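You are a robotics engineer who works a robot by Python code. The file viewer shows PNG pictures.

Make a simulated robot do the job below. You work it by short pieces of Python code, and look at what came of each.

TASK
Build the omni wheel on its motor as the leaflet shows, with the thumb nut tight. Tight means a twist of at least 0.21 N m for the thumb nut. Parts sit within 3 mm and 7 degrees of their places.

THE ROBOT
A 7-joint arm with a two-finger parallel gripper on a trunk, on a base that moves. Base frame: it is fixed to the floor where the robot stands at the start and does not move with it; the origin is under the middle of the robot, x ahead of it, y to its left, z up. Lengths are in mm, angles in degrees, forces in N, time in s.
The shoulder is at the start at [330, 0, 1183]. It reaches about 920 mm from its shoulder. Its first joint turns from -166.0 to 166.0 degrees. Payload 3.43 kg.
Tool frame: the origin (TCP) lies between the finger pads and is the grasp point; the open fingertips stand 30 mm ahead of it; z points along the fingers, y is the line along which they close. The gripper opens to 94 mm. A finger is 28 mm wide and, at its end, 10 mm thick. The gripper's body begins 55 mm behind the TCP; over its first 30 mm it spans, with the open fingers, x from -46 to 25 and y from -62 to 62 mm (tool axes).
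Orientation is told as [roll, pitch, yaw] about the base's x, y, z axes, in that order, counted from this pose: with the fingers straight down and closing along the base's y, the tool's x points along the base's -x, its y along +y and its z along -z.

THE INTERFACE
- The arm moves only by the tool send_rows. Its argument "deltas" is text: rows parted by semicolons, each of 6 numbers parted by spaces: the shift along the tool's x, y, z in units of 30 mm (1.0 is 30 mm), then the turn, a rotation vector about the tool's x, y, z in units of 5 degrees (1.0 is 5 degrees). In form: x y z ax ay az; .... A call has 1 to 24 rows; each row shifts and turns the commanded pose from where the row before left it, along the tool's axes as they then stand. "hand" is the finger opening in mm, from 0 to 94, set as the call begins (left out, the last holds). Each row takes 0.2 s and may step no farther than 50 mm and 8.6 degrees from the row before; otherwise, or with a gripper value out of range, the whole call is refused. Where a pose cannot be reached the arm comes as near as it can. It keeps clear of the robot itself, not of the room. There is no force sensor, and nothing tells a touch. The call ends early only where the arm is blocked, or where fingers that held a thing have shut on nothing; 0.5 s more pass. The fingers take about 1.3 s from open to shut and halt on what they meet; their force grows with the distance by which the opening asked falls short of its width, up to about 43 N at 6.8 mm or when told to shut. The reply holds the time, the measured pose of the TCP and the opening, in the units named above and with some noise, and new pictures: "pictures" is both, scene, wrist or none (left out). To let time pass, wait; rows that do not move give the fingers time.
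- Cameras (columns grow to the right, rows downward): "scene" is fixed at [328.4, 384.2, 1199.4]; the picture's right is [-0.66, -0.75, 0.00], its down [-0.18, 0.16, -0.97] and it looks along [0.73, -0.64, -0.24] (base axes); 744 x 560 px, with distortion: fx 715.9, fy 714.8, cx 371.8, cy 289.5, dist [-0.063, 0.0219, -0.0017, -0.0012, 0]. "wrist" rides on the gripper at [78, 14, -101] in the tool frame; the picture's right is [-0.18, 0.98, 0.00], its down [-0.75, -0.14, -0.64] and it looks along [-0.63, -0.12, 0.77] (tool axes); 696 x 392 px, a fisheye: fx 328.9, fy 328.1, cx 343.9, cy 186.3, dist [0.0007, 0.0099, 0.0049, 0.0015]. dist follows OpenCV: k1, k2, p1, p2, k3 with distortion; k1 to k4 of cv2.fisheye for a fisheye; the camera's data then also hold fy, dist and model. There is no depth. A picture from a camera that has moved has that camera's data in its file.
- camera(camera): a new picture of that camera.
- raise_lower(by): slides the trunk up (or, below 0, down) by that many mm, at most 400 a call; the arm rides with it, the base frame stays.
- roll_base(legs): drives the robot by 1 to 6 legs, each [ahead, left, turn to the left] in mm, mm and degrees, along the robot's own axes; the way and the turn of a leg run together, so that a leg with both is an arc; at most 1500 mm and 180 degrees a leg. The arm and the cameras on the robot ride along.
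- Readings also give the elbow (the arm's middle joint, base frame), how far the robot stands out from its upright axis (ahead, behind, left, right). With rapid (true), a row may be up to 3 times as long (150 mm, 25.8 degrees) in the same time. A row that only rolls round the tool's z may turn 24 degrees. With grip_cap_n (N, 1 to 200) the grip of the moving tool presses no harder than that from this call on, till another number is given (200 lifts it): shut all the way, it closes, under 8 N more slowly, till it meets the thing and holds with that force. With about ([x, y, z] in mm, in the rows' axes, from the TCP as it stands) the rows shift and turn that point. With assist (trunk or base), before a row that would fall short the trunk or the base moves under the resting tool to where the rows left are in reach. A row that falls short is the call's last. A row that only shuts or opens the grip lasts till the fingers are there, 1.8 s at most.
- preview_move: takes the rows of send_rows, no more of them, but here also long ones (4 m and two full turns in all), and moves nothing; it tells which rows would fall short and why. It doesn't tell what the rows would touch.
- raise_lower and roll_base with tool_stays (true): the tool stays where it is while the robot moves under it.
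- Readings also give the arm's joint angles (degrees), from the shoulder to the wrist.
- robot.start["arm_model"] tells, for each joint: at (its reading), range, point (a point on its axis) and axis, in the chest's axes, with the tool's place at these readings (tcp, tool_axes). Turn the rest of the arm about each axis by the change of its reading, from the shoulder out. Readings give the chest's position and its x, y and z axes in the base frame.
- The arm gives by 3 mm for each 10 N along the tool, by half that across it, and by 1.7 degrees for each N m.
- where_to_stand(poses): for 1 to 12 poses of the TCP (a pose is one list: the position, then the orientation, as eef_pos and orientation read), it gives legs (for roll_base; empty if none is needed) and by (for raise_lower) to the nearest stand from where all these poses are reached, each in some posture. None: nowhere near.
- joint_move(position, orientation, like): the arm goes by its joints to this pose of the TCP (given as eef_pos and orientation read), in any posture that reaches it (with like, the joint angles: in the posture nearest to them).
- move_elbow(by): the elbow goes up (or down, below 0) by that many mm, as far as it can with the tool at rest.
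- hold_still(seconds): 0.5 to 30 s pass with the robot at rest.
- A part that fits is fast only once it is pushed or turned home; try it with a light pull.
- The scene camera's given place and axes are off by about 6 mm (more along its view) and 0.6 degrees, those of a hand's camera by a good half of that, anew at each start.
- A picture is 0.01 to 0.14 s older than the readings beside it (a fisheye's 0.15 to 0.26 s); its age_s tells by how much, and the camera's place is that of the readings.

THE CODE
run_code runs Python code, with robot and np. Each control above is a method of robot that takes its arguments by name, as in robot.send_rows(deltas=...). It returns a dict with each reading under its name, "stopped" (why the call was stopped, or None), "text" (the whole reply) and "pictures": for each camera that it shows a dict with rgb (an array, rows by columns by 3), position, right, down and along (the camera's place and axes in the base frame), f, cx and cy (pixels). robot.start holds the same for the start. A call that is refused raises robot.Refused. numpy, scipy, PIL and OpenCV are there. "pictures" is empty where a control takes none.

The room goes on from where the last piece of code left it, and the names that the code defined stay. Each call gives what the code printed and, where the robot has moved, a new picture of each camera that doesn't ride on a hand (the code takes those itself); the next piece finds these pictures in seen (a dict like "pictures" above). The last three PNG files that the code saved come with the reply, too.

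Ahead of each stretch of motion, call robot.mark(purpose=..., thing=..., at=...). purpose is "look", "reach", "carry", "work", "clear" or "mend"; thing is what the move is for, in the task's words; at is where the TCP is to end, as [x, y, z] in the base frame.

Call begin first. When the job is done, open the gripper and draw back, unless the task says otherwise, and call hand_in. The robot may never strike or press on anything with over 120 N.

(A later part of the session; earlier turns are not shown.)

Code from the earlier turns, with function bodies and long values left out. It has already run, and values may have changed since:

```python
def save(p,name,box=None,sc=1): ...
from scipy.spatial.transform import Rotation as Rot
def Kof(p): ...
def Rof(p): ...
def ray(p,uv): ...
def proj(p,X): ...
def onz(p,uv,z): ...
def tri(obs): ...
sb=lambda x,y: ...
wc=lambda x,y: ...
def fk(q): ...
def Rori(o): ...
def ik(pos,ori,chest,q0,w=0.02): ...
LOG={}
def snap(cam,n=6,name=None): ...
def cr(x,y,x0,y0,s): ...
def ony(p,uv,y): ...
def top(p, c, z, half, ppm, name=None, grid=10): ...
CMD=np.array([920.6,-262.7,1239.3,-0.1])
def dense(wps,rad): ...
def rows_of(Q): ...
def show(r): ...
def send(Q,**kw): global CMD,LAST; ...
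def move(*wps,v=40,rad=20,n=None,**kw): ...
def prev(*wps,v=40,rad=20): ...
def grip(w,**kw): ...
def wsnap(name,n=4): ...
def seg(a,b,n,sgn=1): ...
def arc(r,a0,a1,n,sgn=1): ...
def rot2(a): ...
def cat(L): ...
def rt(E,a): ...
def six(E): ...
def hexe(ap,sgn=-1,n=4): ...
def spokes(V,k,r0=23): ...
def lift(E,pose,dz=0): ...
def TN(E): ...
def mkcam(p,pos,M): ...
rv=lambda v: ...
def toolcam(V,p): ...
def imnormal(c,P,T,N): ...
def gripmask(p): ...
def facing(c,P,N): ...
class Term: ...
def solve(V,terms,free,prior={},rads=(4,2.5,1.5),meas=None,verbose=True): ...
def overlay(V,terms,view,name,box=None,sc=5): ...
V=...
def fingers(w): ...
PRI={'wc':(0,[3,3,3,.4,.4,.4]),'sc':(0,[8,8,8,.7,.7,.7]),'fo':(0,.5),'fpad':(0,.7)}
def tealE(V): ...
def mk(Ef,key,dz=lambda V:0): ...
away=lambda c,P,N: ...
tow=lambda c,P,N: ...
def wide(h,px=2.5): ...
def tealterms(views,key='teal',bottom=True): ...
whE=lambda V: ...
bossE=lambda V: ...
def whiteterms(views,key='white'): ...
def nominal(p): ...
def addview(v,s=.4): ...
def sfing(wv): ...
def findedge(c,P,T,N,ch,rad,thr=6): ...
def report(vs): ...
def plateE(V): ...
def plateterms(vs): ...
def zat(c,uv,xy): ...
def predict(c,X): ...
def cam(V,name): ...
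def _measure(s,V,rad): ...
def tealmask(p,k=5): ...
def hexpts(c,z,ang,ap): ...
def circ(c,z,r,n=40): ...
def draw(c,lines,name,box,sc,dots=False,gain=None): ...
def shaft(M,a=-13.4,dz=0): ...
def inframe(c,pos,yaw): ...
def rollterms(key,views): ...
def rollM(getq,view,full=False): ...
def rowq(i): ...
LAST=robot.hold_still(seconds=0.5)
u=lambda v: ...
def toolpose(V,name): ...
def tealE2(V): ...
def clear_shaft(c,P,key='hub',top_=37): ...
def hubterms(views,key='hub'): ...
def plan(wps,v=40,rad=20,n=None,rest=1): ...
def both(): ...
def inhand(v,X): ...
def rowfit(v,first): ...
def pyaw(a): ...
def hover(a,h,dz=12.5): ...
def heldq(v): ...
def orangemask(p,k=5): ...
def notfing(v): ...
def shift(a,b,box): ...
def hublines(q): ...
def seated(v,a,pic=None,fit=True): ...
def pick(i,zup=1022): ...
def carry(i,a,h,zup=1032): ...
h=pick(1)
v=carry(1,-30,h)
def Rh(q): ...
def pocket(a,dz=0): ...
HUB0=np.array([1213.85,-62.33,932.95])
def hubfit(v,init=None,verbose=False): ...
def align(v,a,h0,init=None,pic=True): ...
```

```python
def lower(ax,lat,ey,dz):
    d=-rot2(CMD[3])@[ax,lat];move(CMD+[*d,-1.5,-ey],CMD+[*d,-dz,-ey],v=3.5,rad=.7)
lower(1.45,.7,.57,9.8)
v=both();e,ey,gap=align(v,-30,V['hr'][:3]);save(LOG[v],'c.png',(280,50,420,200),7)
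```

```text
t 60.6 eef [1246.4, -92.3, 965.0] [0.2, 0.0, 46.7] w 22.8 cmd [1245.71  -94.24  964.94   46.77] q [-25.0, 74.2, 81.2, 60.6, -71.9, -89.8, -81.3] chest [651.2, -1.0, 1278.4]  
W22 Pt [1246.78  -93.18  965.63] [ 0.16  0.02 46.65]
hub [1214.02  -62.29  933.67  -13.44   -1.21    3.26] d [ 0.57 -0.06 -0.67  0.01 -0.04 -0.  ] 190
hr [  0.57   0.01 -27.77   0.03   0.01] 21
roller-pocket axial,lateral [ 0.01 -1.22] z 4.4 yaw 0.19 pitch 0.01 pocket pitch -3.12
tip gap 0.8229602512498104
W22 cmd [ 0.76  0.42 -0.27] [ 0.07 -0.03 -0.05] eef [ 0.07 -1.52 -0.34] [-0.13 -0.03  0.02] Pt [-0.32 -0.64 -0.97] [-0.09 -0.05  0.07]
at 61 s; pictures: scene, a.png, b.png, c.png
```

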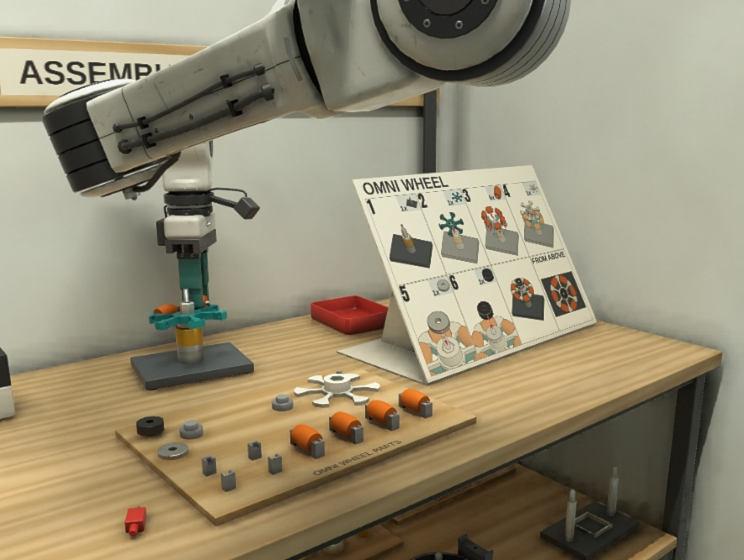

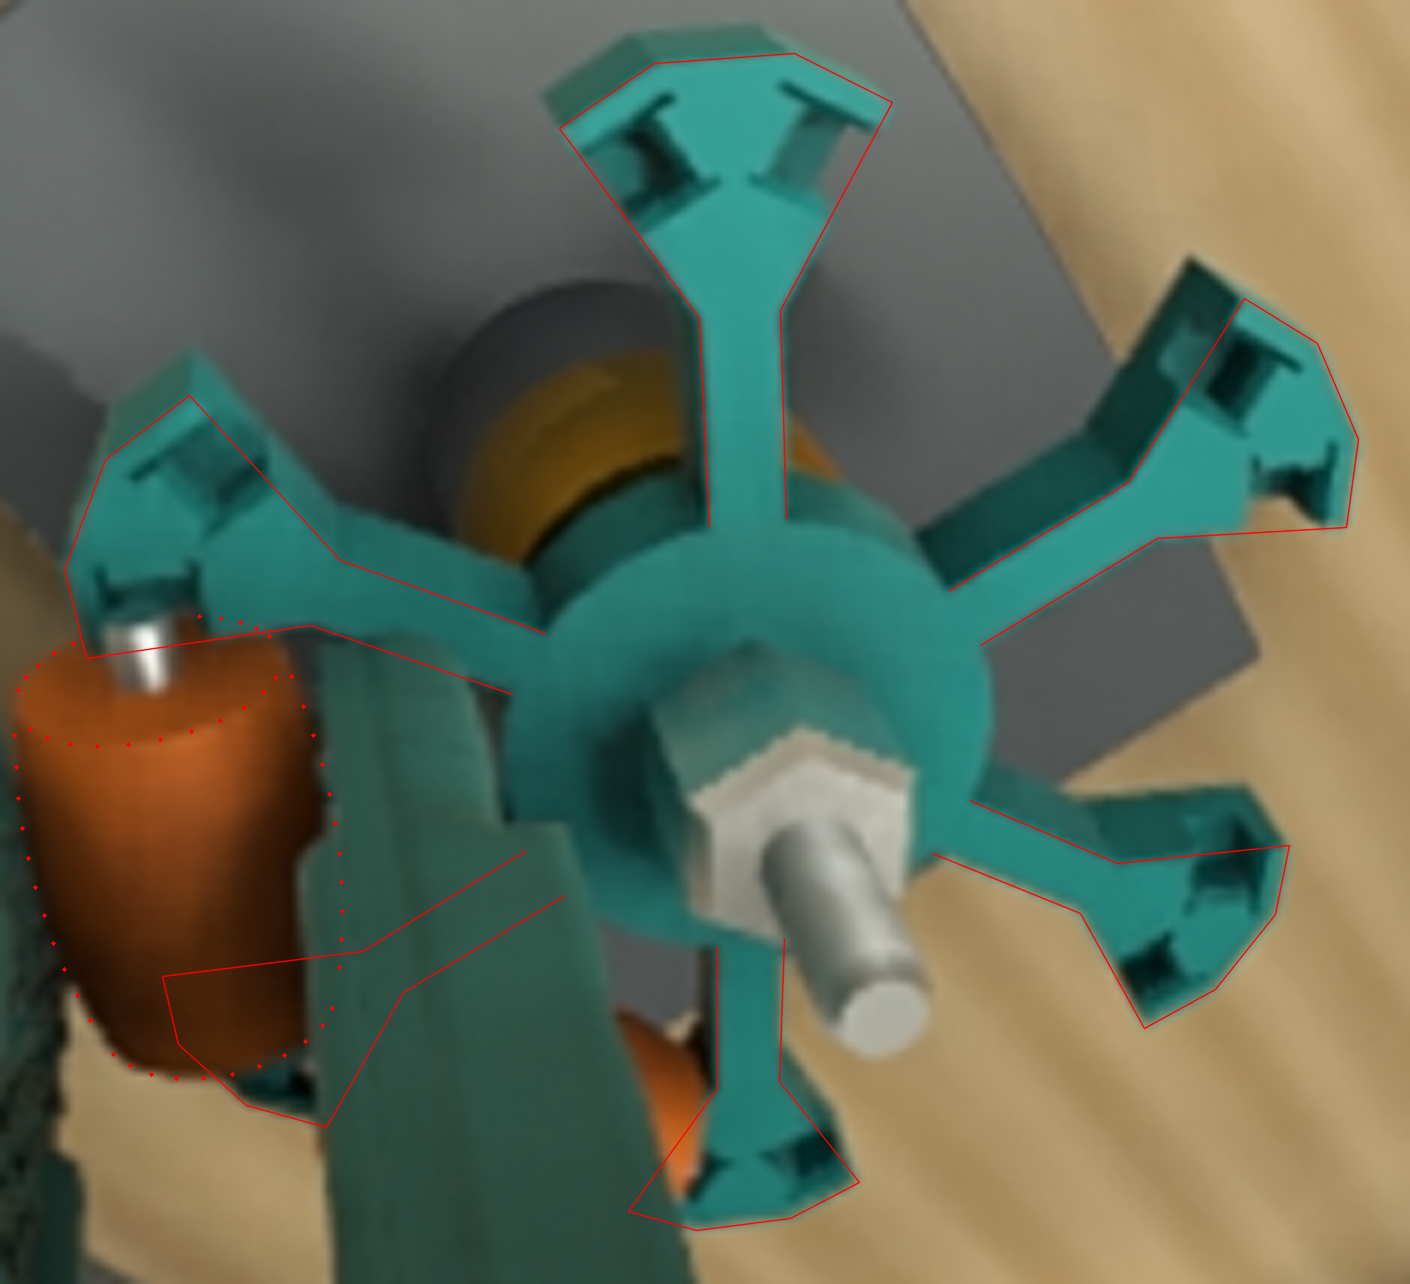

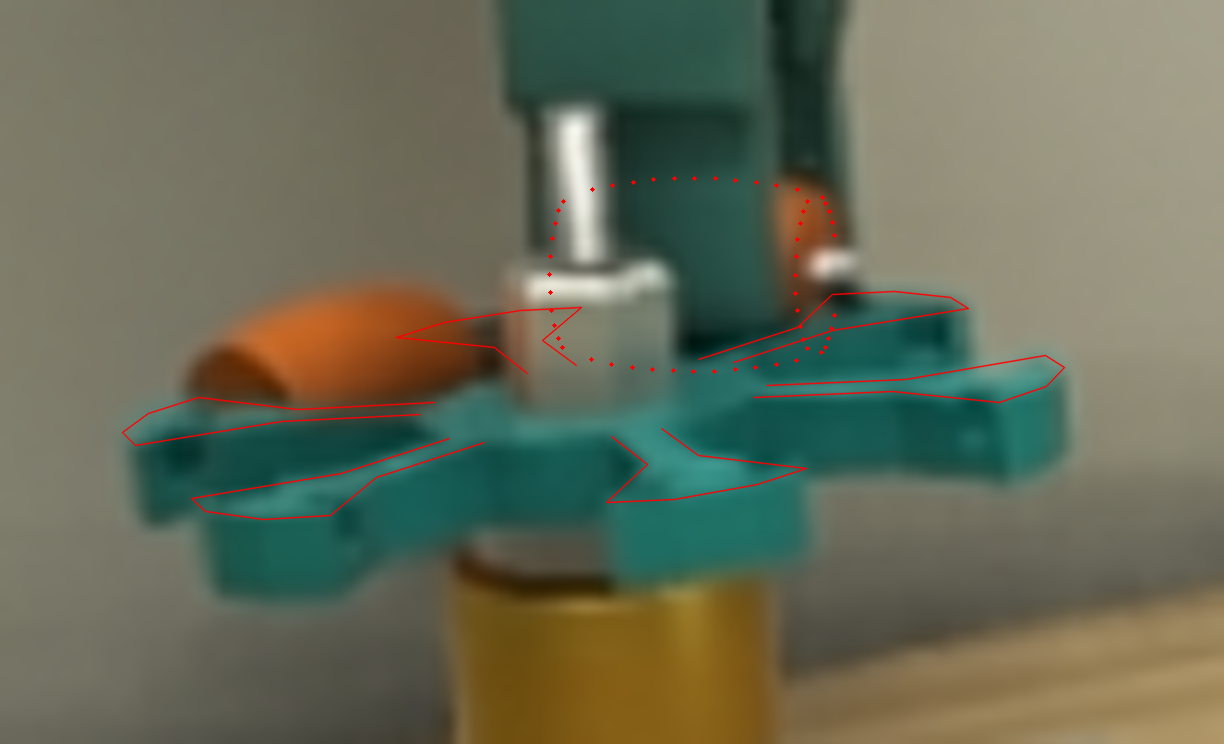

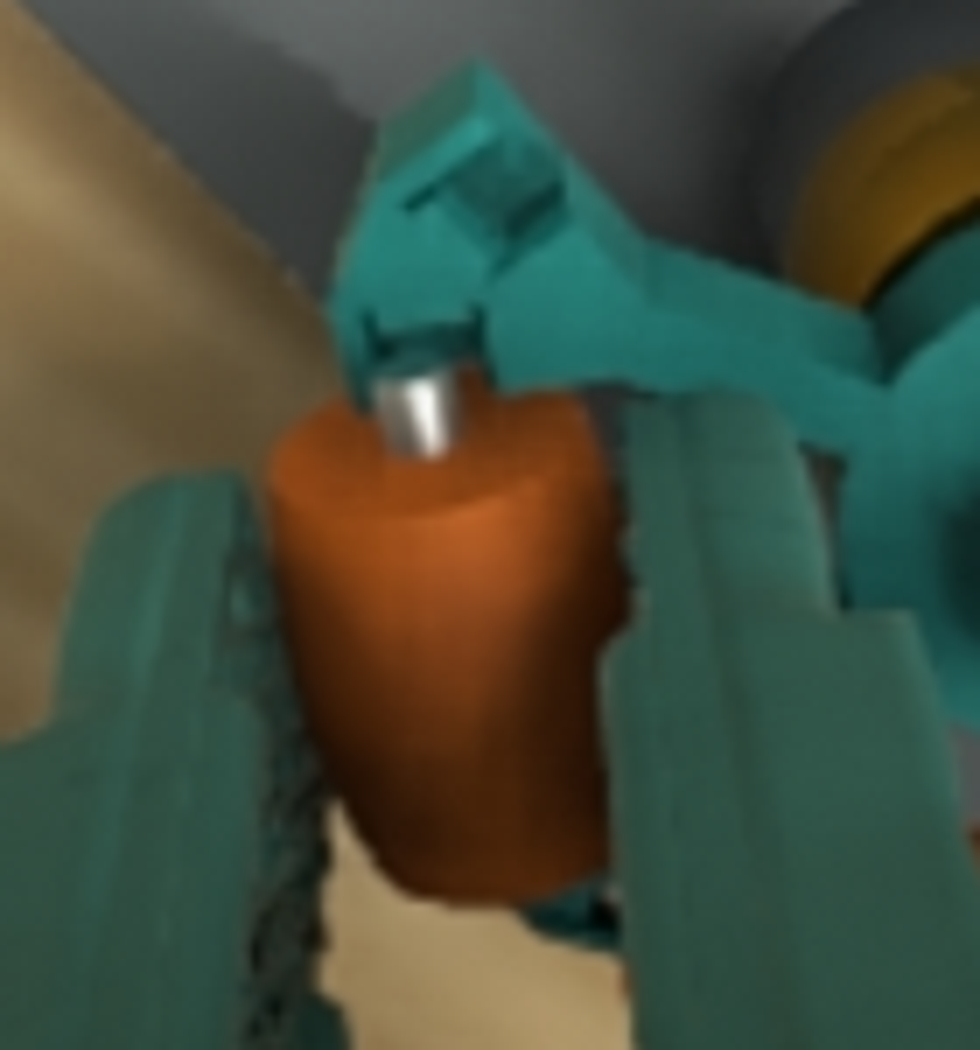

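```python
def nudge(ax,lat,dz):
    q=CMD+[*(-rot2(CMD[3])@[ax,lat]),-dz,0];send(np.array([CMD,q,q]))
def seated(v,a,pic=None,fit=True,init=None):
    if fit: hubfit(v,init)
    LOG[v].pop('held',None);ax=Rh(V['hub'])@np.r_[rot2(pyaw(a)-V['hub'][3])@[1,0],0];pp=np.degrees(np.arcsin(ax[2]))
    V['sr']=np.r_[pocket(a,-4),pyaw(a),pp];T=[Term(v,rollM(lambda V:V['sr'],v),None,thr=4)]
    solve(V,T,['sr'],{'sr':(V['sr'].copy(),[.6,.6,3,2,3])},rads=(4,3,2,1.2),verbose=False)
    e=Rh(V['hub']).T@(V['sr'][:3]-pocket(a));print('seated',a,rot2(V['hub'][3]-pyaw(a))@e[:2],'z',round(e[2],2),'yaw',round(V['sr'][3]-pyaw(a),2),'pitch',round(V['sr'][4]-pp,2),T[0].ok.sum())
    if pic: overlay(V,T,v,pic)
    return e
def release(i,a,init=None):
    global v
    robot.mark(purpose='clear',thing='roller %d'%(i+1),at=[CMD[0],CMD[1],1015])
    send(np.array([CMD]*3),hand=35)
    v=both();seated(v,a,init=init);c=cam(V,v)
    U=proj(c,np.vstack(hublines(V['hub'])));box=(int(U[:,0].min())-25,max(0,int(U[:,1].min())-15),int(U[:,0].max())+25,int(U[:,1].max())+10)
    draw(c,hublines(V['hub']),'a.png',box,5);draw(cam(V,'S'+v[1:]),hublines(V['hub']),'b.png',(138,280,240,342),12,True)
nudge(0,-.9,.7)
v=both();e,ey,gap=align(v,-30,[.7,0,-28.1],pic=False)
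el=rot2(-CMD[3])@e[:2]
if abs(el[1])<.9: release(1,-30,init=[(-1,3.3),(0.8,3.4)])
```

```text
t 61.7 eef [1245.7, -92.3, 964.7] [0.2, 0.1, 46.8] w 22.8 cmd [1245.05  -93.63  964.24   46.77] q [-25.1, 74.1, 81.2, 60.7, -71.8, -89.9, -81.3] chest [651.2, -1.0, 1278.4]  
W23 Pt [1246.23  -92.7   965.09] [ 0.17  0.05 46.66]
hub [1213.94  -62.46  933.56  -13.48   -0.67    2.77] d [ 0.67  0.18 -0.69 -0.01 -0.04 -0.  ] 181
hr [  0.63   0.   -27.8    0.18   0.21] 19
roller-pocket axial,lateral [ 0.4  -0.29] z 3.88 yaw 0.42 pitch 0.21 pocket pitch -2.39
tip gap 0.4966994338457198
W23 cmd [ 0.88  0.51 -0.19] [ 0.06  0.02 -0.02] eef [ 0.23 -0.82 -0.65] [-0.14 -0.08 -0.05] Pt [-0.31 -0.42 -1.04] [-0.11 -0.04  0.09]
t 62.7 eef [1244.9, -91.5, 963.8] [0.2, 0.1, 46.7] w 34.9 cmd [1245.05  -93.63  964.24   46.77] q [-25.2, 74.0, 81.2, 60.9, -71.8, -89.9, -81.3] chest [651.2, -1.0, 1278.4]  
W24 Pt [1244.94  -91.29  962.78] [ 0.18  0.05 46.75]
hub [1214.08  -62.52  933.74  -13.35    1.29    3.72] d [ 0.57  0.37 -0.42  0.01 -0.04 -0.01] 189
seated -30 [-0.4  -0.38] z -2.78 yaw -0.32 pitch -0.4 40
at 63 s; pictures: scene, a.png, b.png
```

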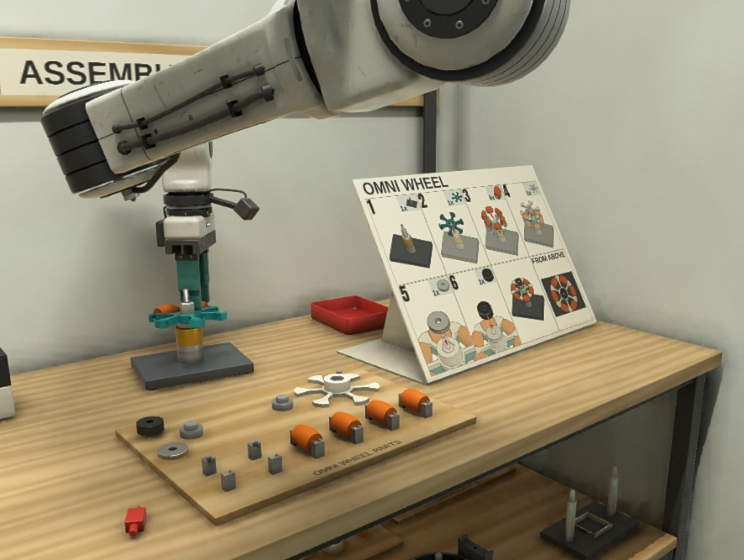

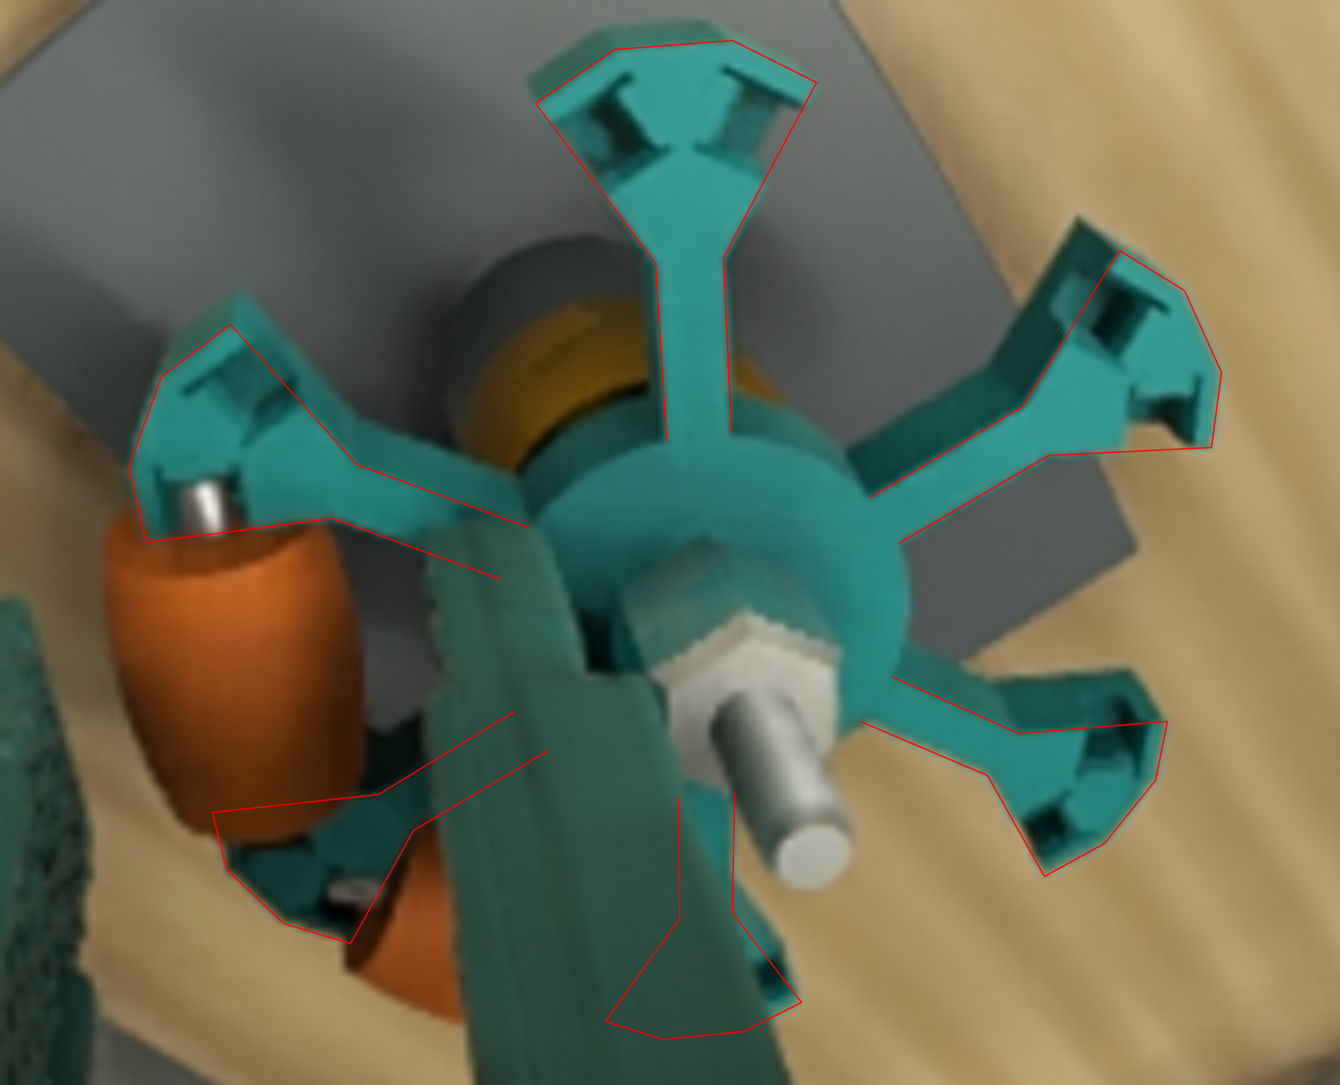

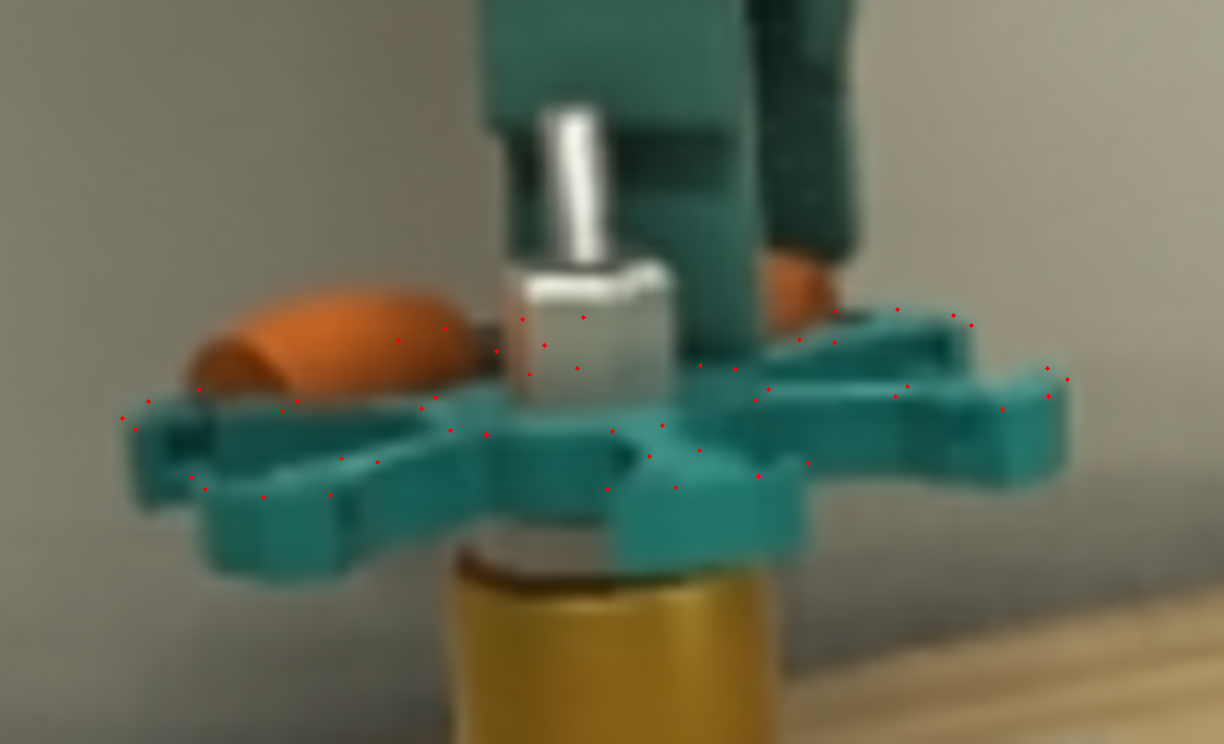

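```python
def pick(i,zup=1022):
    g=np.r_[rowq(i)(V)[:2]+[0,-.4],900.3,V['row'][3]]
    robot.mark(purpose='reach',thing='roller %d'%(i+1),at=list(g[:3]))
    move([CMD[0],CMD[1],zup,CMD[3]],[g[0],g[1],965,g[3]],g,v=36,rad=[12,28])
    v=both();rowfit(v,i);h=inhand(v,rowq(i)(V)[:3]);print('roller in hand frame',h)
    assert abs(h[0])<3 and abs(h[1])<3 and -31.5<h[2]<-27
    q=CMD+np.r_[rot2(CMD[3])@[0,h[1]*.7 if abs(h[1])>.8 else 0],min(0,h[2]+29.8),0]
    send(np.array([CMD,q,q]) if np.abs(q-CMD).max()>.25 else np.array([CMD,CMD]),hand=0,grip_cap_n=16)
    assert 21<LAST['gripper_width']<25
    z=max(h[2],-28.9);return np.array([h[0]+.3,0,z])
def hover(a,h,dz=13):
    ya=pyaw(a);return np.r_[pocket(a)[:2]-rot2(ya)@[h[0],0.1]-[.4,.5],pocket(a)[2]+dz-h[2],ya]
h=pick(2);v=carry(2,150,h,1012);e,ey,gap=align(v,150,h)
```

```text
t 66.4 eef [884.3, -22.6, 901.6] [-0.1, 0.0, -1.7] w 34.9 cmd [885.32 -23.88 900.3   -1.91] q [-68.2, 67.7, 113.6, 134.5, -58.0, -90.0, -69.3] chest [651.8, -0.8, 1281.5]  
W25 Pt [884.4  -22.24 901.09] [-0.12 -0.05 -1.79]
dW25 [-0.26  0.37  3.15 -0.13  0.03  0.1 ] +- [0.11 0.07 0.16 0.05 0.08 0.04]
{'W25': (144, 0.12)}
roller in hand frame [  0.83  -0.31 -31.7 ]
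Traceback (most recent call last):
  File "code43", line 14, in <module>
    h=pick(2);v=carry(2,150,h,1012);e,ey,gap=align(v,150,h)
  File "code43", line 7, in pick
    assert abs(h[0])<3 and abs(h[1])<3 and -31.5<h[2]<-27
           ^^^^^^^^^^^^^^^^^^^^^^^^^^^^^^^^^^^^^^^^^^^^^^
AssertionError
at 66 s; pictures: scene
```

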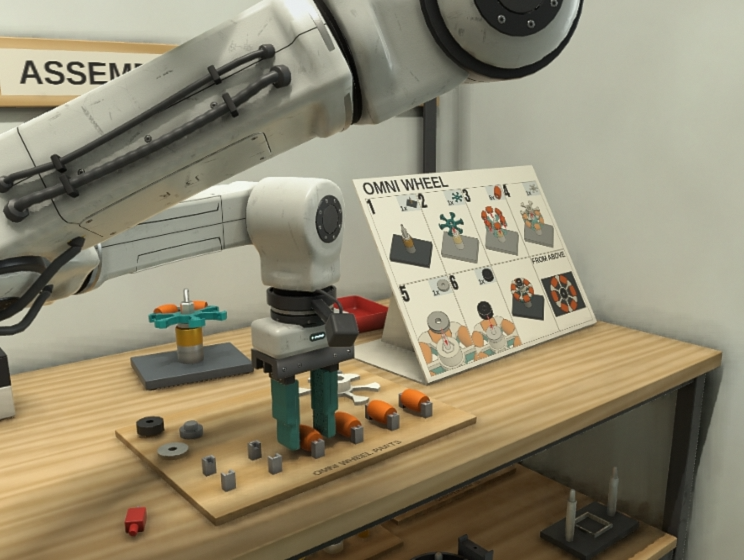

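```python
_plan=plan
def plan(wps,v=40,rad=20,n=None,rest=3): return _plan(wps,v,rad,n,rest)
LAST=robot.hold_still(seconds=0.5);show(LAST)
def close_on(i):
    v=both();rowfit(v,i);h=inhand(v,rowq(i)(V)[:3]);print('roller in hand frame',h)
    assert abs(h[0])<3 and abs(h[1])<3 and -31.5<h[2]<-26.5
    q=CMD+np.r_[rot2(CMD[3])@[0,h[1]*.7 if abs(h[1])>.8 else 0],h[2]+29 if h[2]<-29.6 else 0,0];h[2]-=q[2]-CMD[2]
    send(np.array([CMD,q,q]) if np.abs(q-CMD).max()>.25 else np.array([CMD,CMD]),hand=0,grip_cap_n=16)
    assert 21<LAST['gripper_width']<25
    return np.array([h[0],0,h[2]])
def pick(i,zup=1022):
    g=np.r_[rowq(i)(V)[:2]+[0,-.4],900.3,V['row'][3]]
    robot.mark(purpose='reach',thing='roller %d'%(i+1),at=list(g[:3]))
    move([CMD[0],CMD[1],zup,CMD[3]],[g[0],g[1],965,g[3]],g,v=36,rad=[12,28])
    return close_on(i)
h=close_on(2);v=carry(2,150,h,1012);e,ey,gap=align(v,150,h)
```

```text
t 66.9 eef [884.4, -22.6, 901.8] [-0.1, -0.1, -1.7] w 34.9 cmd [885.32 -23.88 900.3   -1.91] q [-68.3, 67.7, 113.5, 134.5, -58.0, -90.0, -69.4] chest [651.8, -0.8, 1281.5]  
W26 Pt [884.53 -22.2  901.31] [-0.12 -0.06 -1.77]
dW26 [-0.23  0.79  0.92 -0.13  0.02  0.17] +- [0.11 0.07 0.16 0.05 0.08 0.04]
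{'W26': (142, 0.13)}
roller in hand frame [  0.74  -0.74 -29.55]
t 68.8 eef [884.6, -23.0, 901.5] [-0.2, 0.0, -1.7] w 22.8 cmd [885.32 -23.88 900.3   -1.91] q [-68.2, 67.6, 113.5, 134.4, -58.0, -90.0, -69.3] chest [651.8, -0.8, 1281.5]  
t 72.4 eef [1182.0, -31.9, 980.1] [0.3, -0.2, 46.5] w 22.8 cmd [1181.36  -33.43  979.05   46.65] q [-40.2, 72.8, 83.3, 81.6, -71.7, -94.0, -86.4] chest [651.9, -0.9, 1281.1]  
W27 Pt [1179.69  -32.47  979.52] [ 0.27 -0.21 46.45]
hub [1214.15  -62.35  933.8   -13.5     0.81    3.76] d [ 0.53  0.25  0.04  0.01 -0.05 -0.  ] 175
hr [  1.15   0.13 -29.02  -0.39  -0.22] 26
roller-pocket axial,lateral [0.13 0.27] z 14.29 yaw -0.33 pitch -0.22 pocket pitch -2.0
tip gap 13.62532802089629
W27 cmd [0.16 0.63 0.59] [ 0.11 -0.14 -0.09] eef [-0.48 -0.9  -0.46] [-0.19  0.06  0.06] Pt [ 1.83 -0.33  0.12] [-0.16  0.07  0.11]
at 72 s; pictures: scene, a.png, b.png
```

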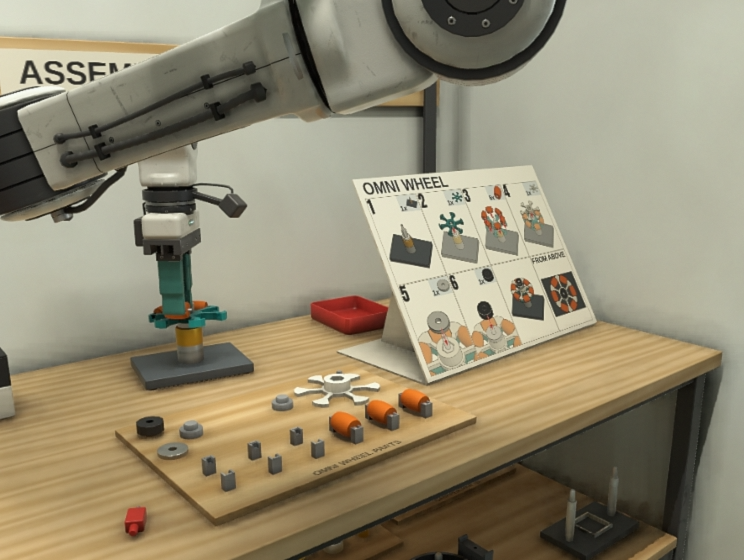

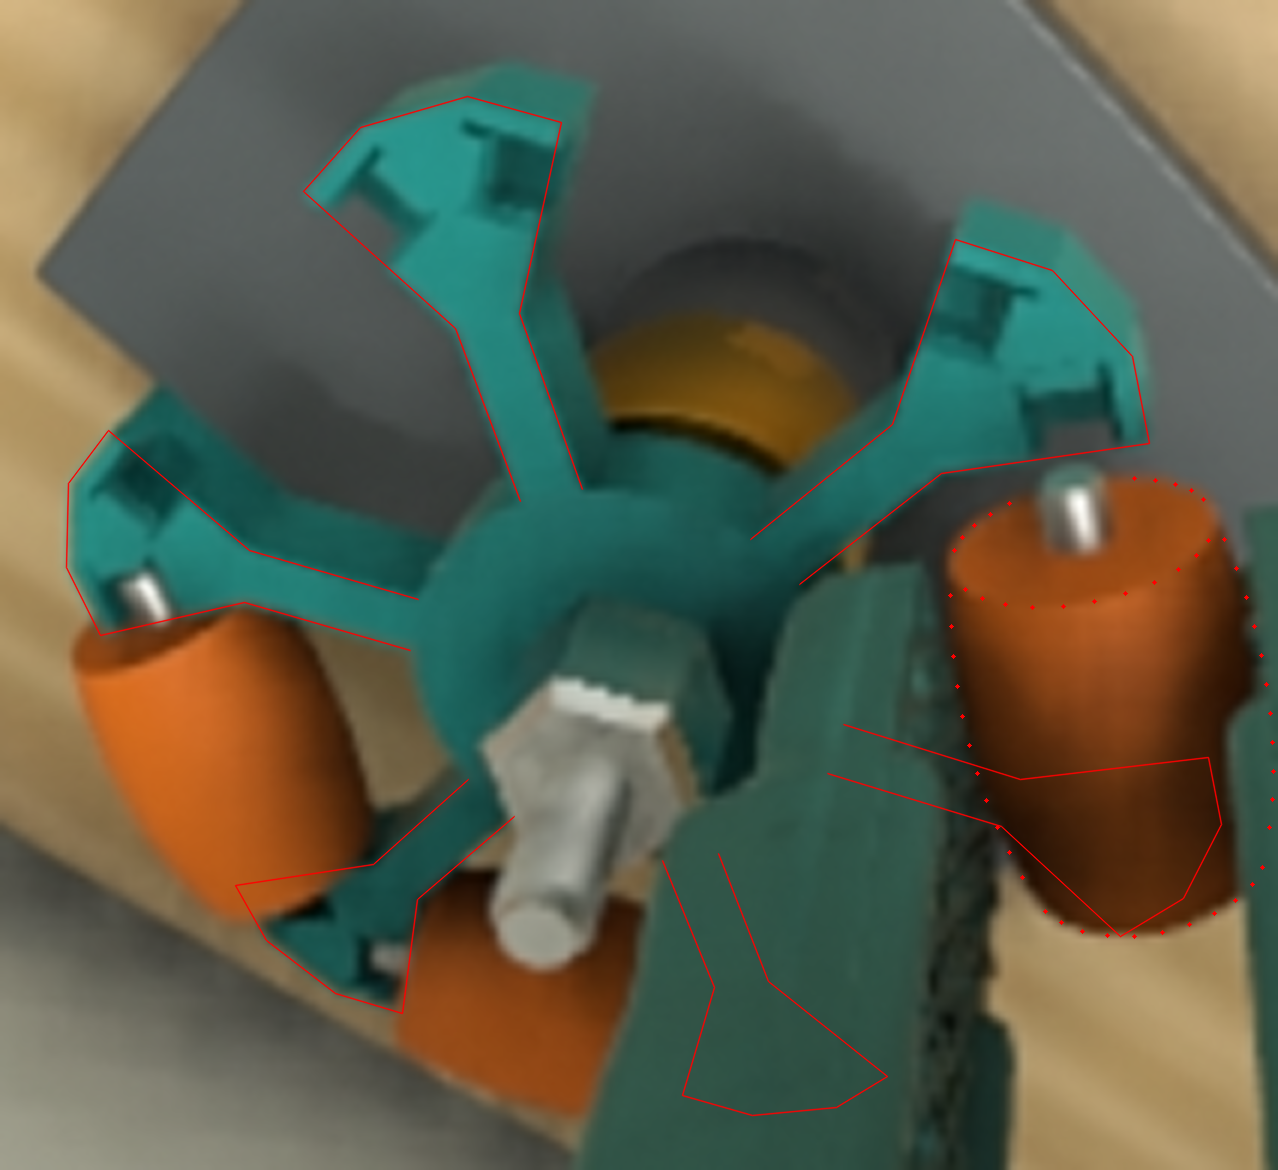

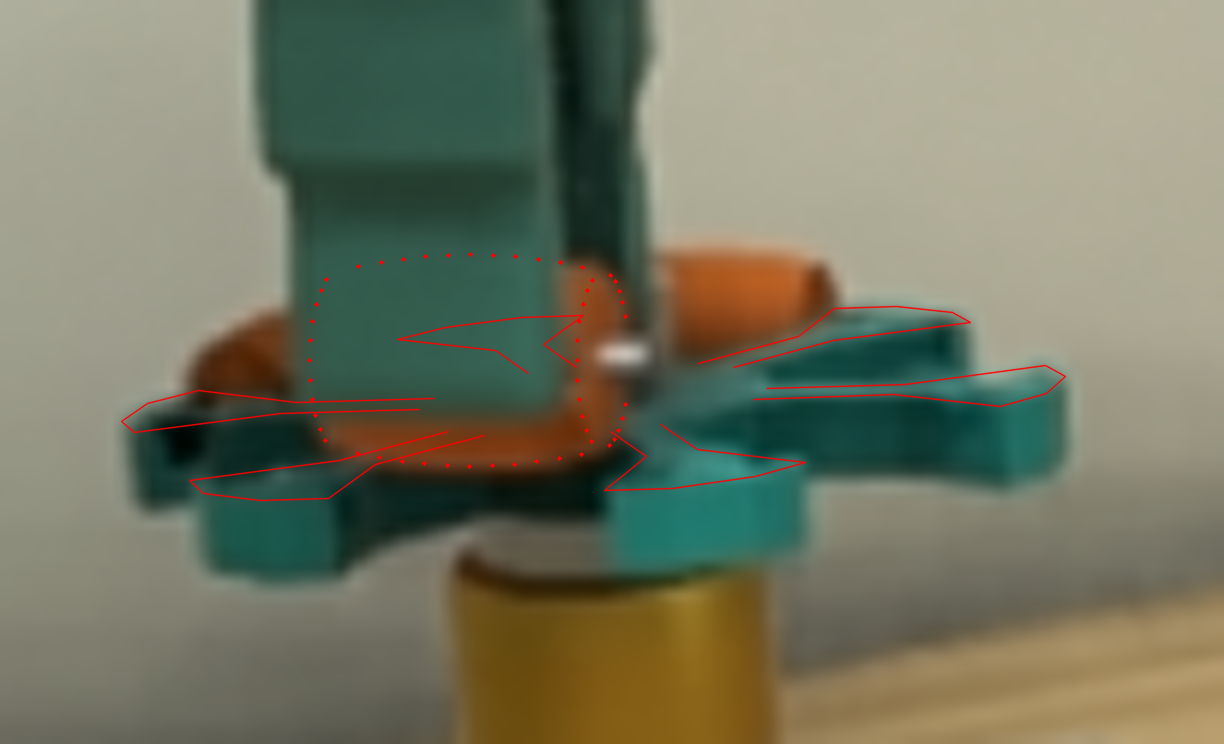

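```python
def place(i,a,h,e,ey,gap,init,axo=0):
    global v
    el=rot2(-CMD[3])@e[:2];hr0=V['hr'].copy()
    lower(el[0]+axo,el[1]*.7,ey,gap-.6)
    v=both();e,ey,gap=align(v,a,h);el=rot2(-CMD[3])@e[:2]
    if abs(el[0])<.9 and abs(el[1])<1.0 and abs(V['hr'][4])<2 and e[2]<4.5: release(i,a,init);return True
    print('NOT released');save(LOG[v],'c.png',(280,50,420,200),7);return False
place(2,150,h,e,ey,gap,[(.8,3.7),(-1,3),(0,0)],.15)
```

```text
t 74.7 eef [1180.8, -32.5, 967.7] [0.2, -0.2, 47.0] w 22.8 cmd [1181.3   -33.76  966.03   46.98] q [-40.1, 71.6, 83.7, 81.1, -70.7, -93.2, -86.5] chest [651.9, -0.8, 1281.1]  
W28 Pt [1180.52  -32.04  966.72] [ 0.26 -0.21 47.03]
hub [1213.84  -62.28  933.93  -13.56    1.01    3.41] d [ 0.25  0.37 -0.06 -0.   -0.02  0.01] 158
hr [  1.32   0.21 -29.3   -0.19  -0.16] 22
roller-pocket axial,lateral [0.07 0.28] z 1.02 yaw 0.38 pitch -0.16 pocket pitch -1.62
tip gap 0.6990990544201168
W28 cmd [-0.16  0.85  0.65] [ 0.1  -0.11  0.03] eef [ 0.34 -0.41 -1.02] [-0.1   0.09  0.  ] Pt [ 0.62 -0.87 -0.04] [-0.16  0.1  -0.03]
t 76.1 eef [1181.0, -32.4, 967.3] [0.2, -0.1, 47.0] w 34.9 cmd [1181.3   -33.76  966.03   46.98] q [-40.1, 71.6, 83.7, 81.0, -70.7, -93.2, -86.4] chest [651.9, -0.8, 1281.1]  
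W29 Pt [1180.8   -31.94  966.31] [ 0.27 -0.2  47.03]
hub [1213.53  -62.14  932.9   -13.36    0.     -0.12] d [ 0.49  0.49 -0.32  0.01 -0.02  0.01] 169
seated 150 [-0.39 -0.2 ] z -2.98 yaw 0.23 pitch -0.05 43
at 76 s; pictures: scene, a.png, b.png
```

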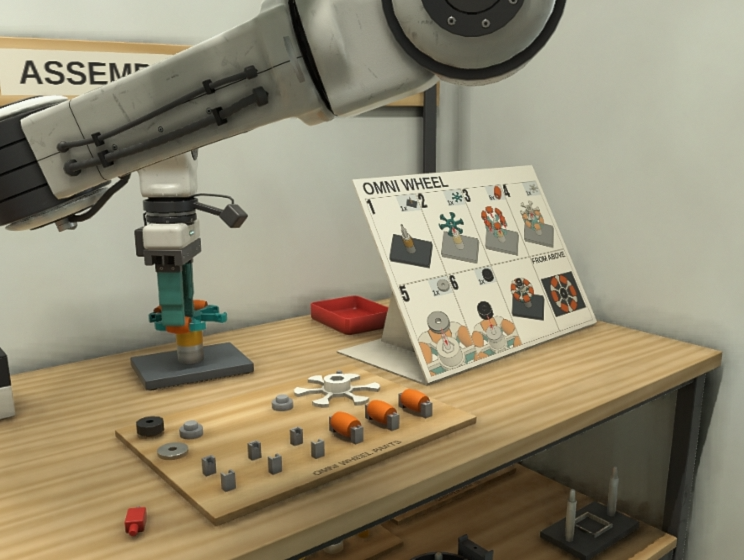

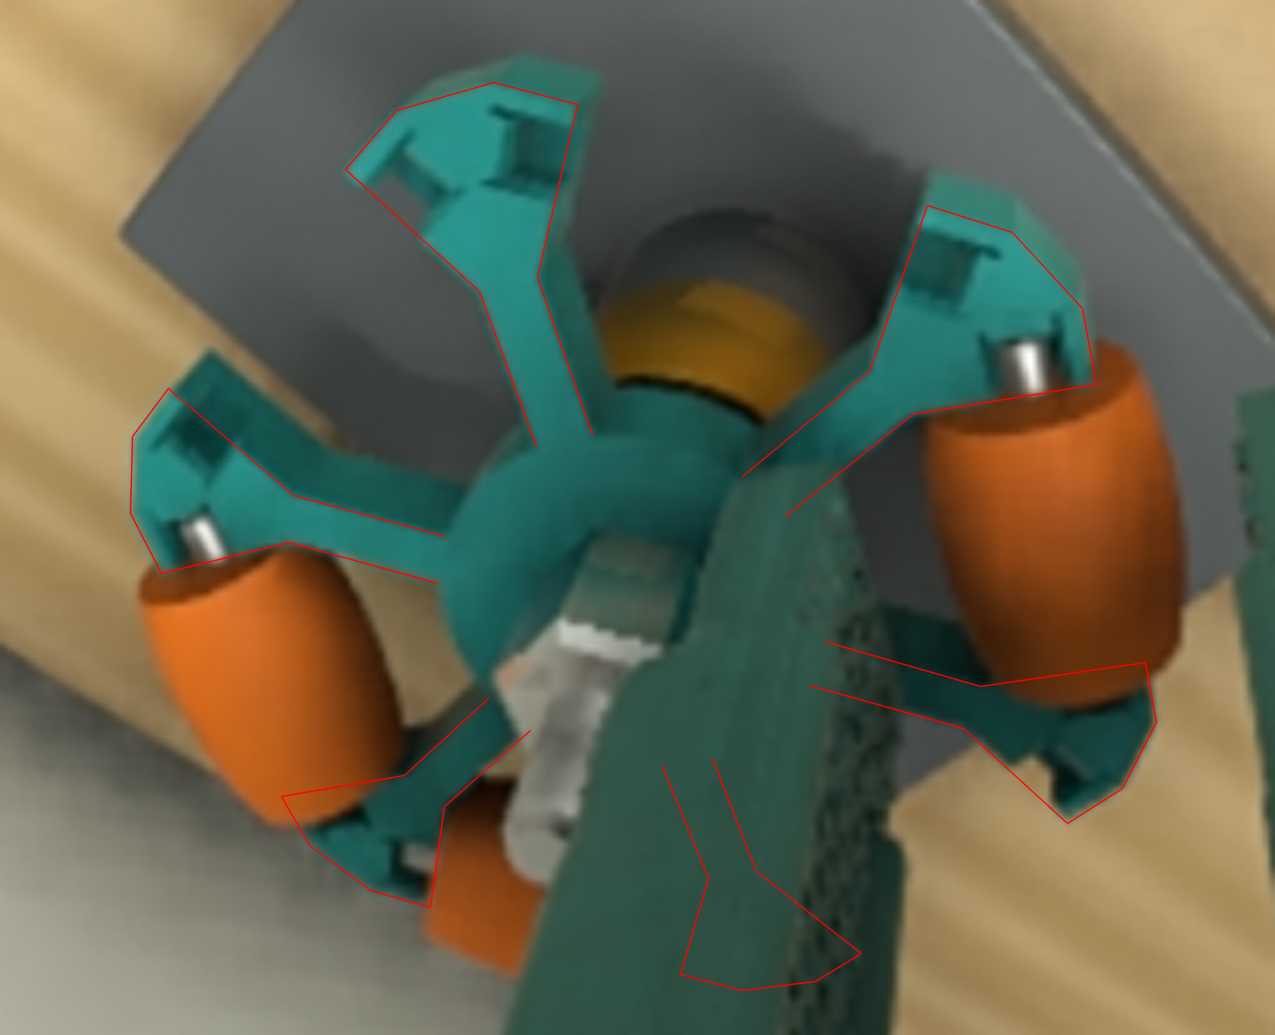

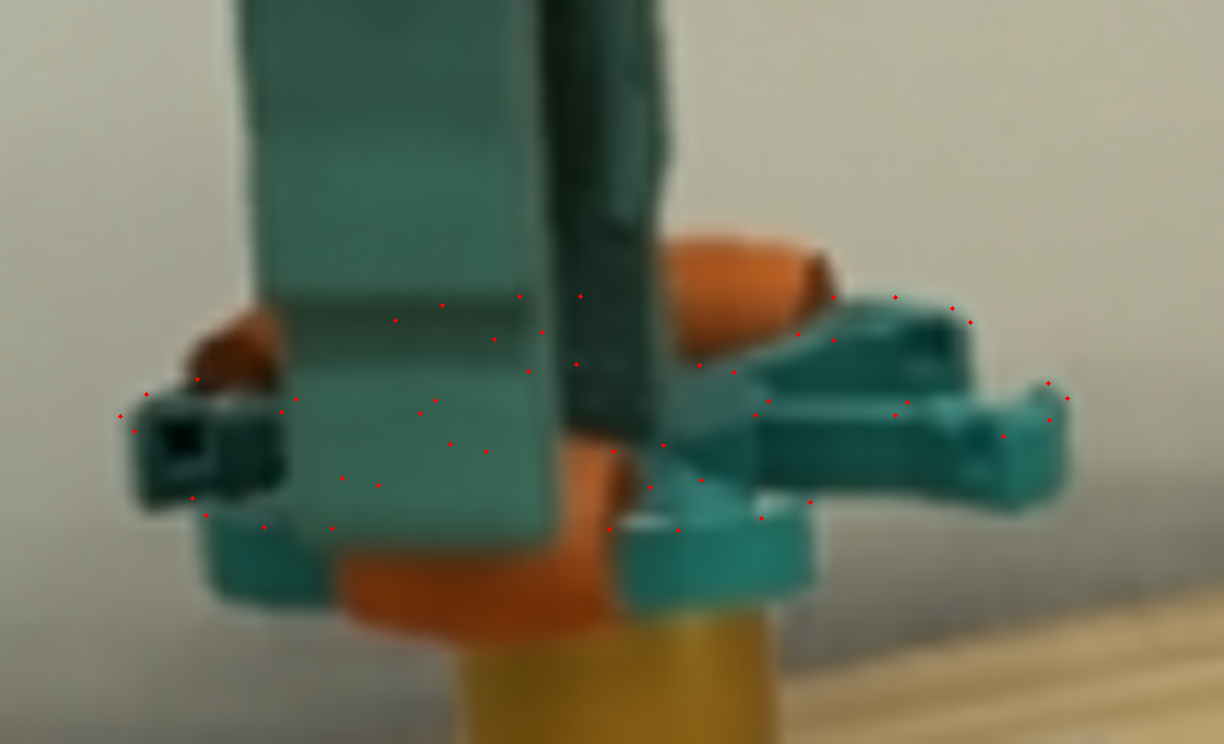

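```python
h=pick(3,1005);v=carry(3,210,h,1010);e,ey,gap=align(v,210,h)
```

```text
t 79.8 eef [882.5, -76.0, 900.9] [-0.1, 0.1, -2.1] w 34.9 cmd [883.58 -75.9  900.3   -1.91] q [-56.1, 65.6, 111.9, 133.0, -57.8, -91.9, -79.3] chest [651.8, -0.8, 1281.8]  
W30 Pt [882.91 -73.93 900.49] [-0.    0.08 -2.03]
dW30 [-0.52  0.01  0.47 -0.02  0.03  0.04] +- [0.11 0.08 0.17 0.06 0.08 0.05]
{'W30': (98, 0.12)}
roller in hand frame [  1.06   0.19 -28.75]
t 81.8 eef [882.8, -76.1, 900.8] [-0.1, 0.1, -2.1] w 22.8 cmd [883.58 -75.9  900.3   -1.91] q [-56.1, 65.6, 111.9, 132.9, -57.9, -92.0, -79.2] chest [651.8, -0.8, 1281.8]  
t 85.5 eef [1170.6, -72.3, 974.5] [0.0, 0.2, -73.3] w 22.8 cmd [1170.57  -74.25  974.57  -73.36] q [-36.2, 80.0, 93.6, 82.4, -80.4, -85.4, 26.3] chest [651.9, -0.9, 1281.7]  
W31 Pt [1171.45  -73.93  974.89] [ -0.1    0.18 -73.28]
hub [1213.62  -62.32  932.79  -13.      0.05   -0.44] d [ 0.29  0.55 -0.17 -0.    0.02  0.02] 124
hr [  0.53   0.13 -28.46   0.13  -0.25] 25
roller-pocket axial,lateral [-1.45  0.  ] z 13.77 yaw -0.17 pitch -0.25 pocket pitch 0.08
tip gap 12.046461643182283
W31 cmd [0.31 0.88 0.12] [-0.05  0.1   0.06] eef [ 0.29 -1.07  0.19] [-0.05 -0.1  -0.  ] Pt [-0.57  0.56 -0.2 ] [ 0.06 -0.08 -0.02]
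at 86 s; pictures: scene, a.png, b.png
```

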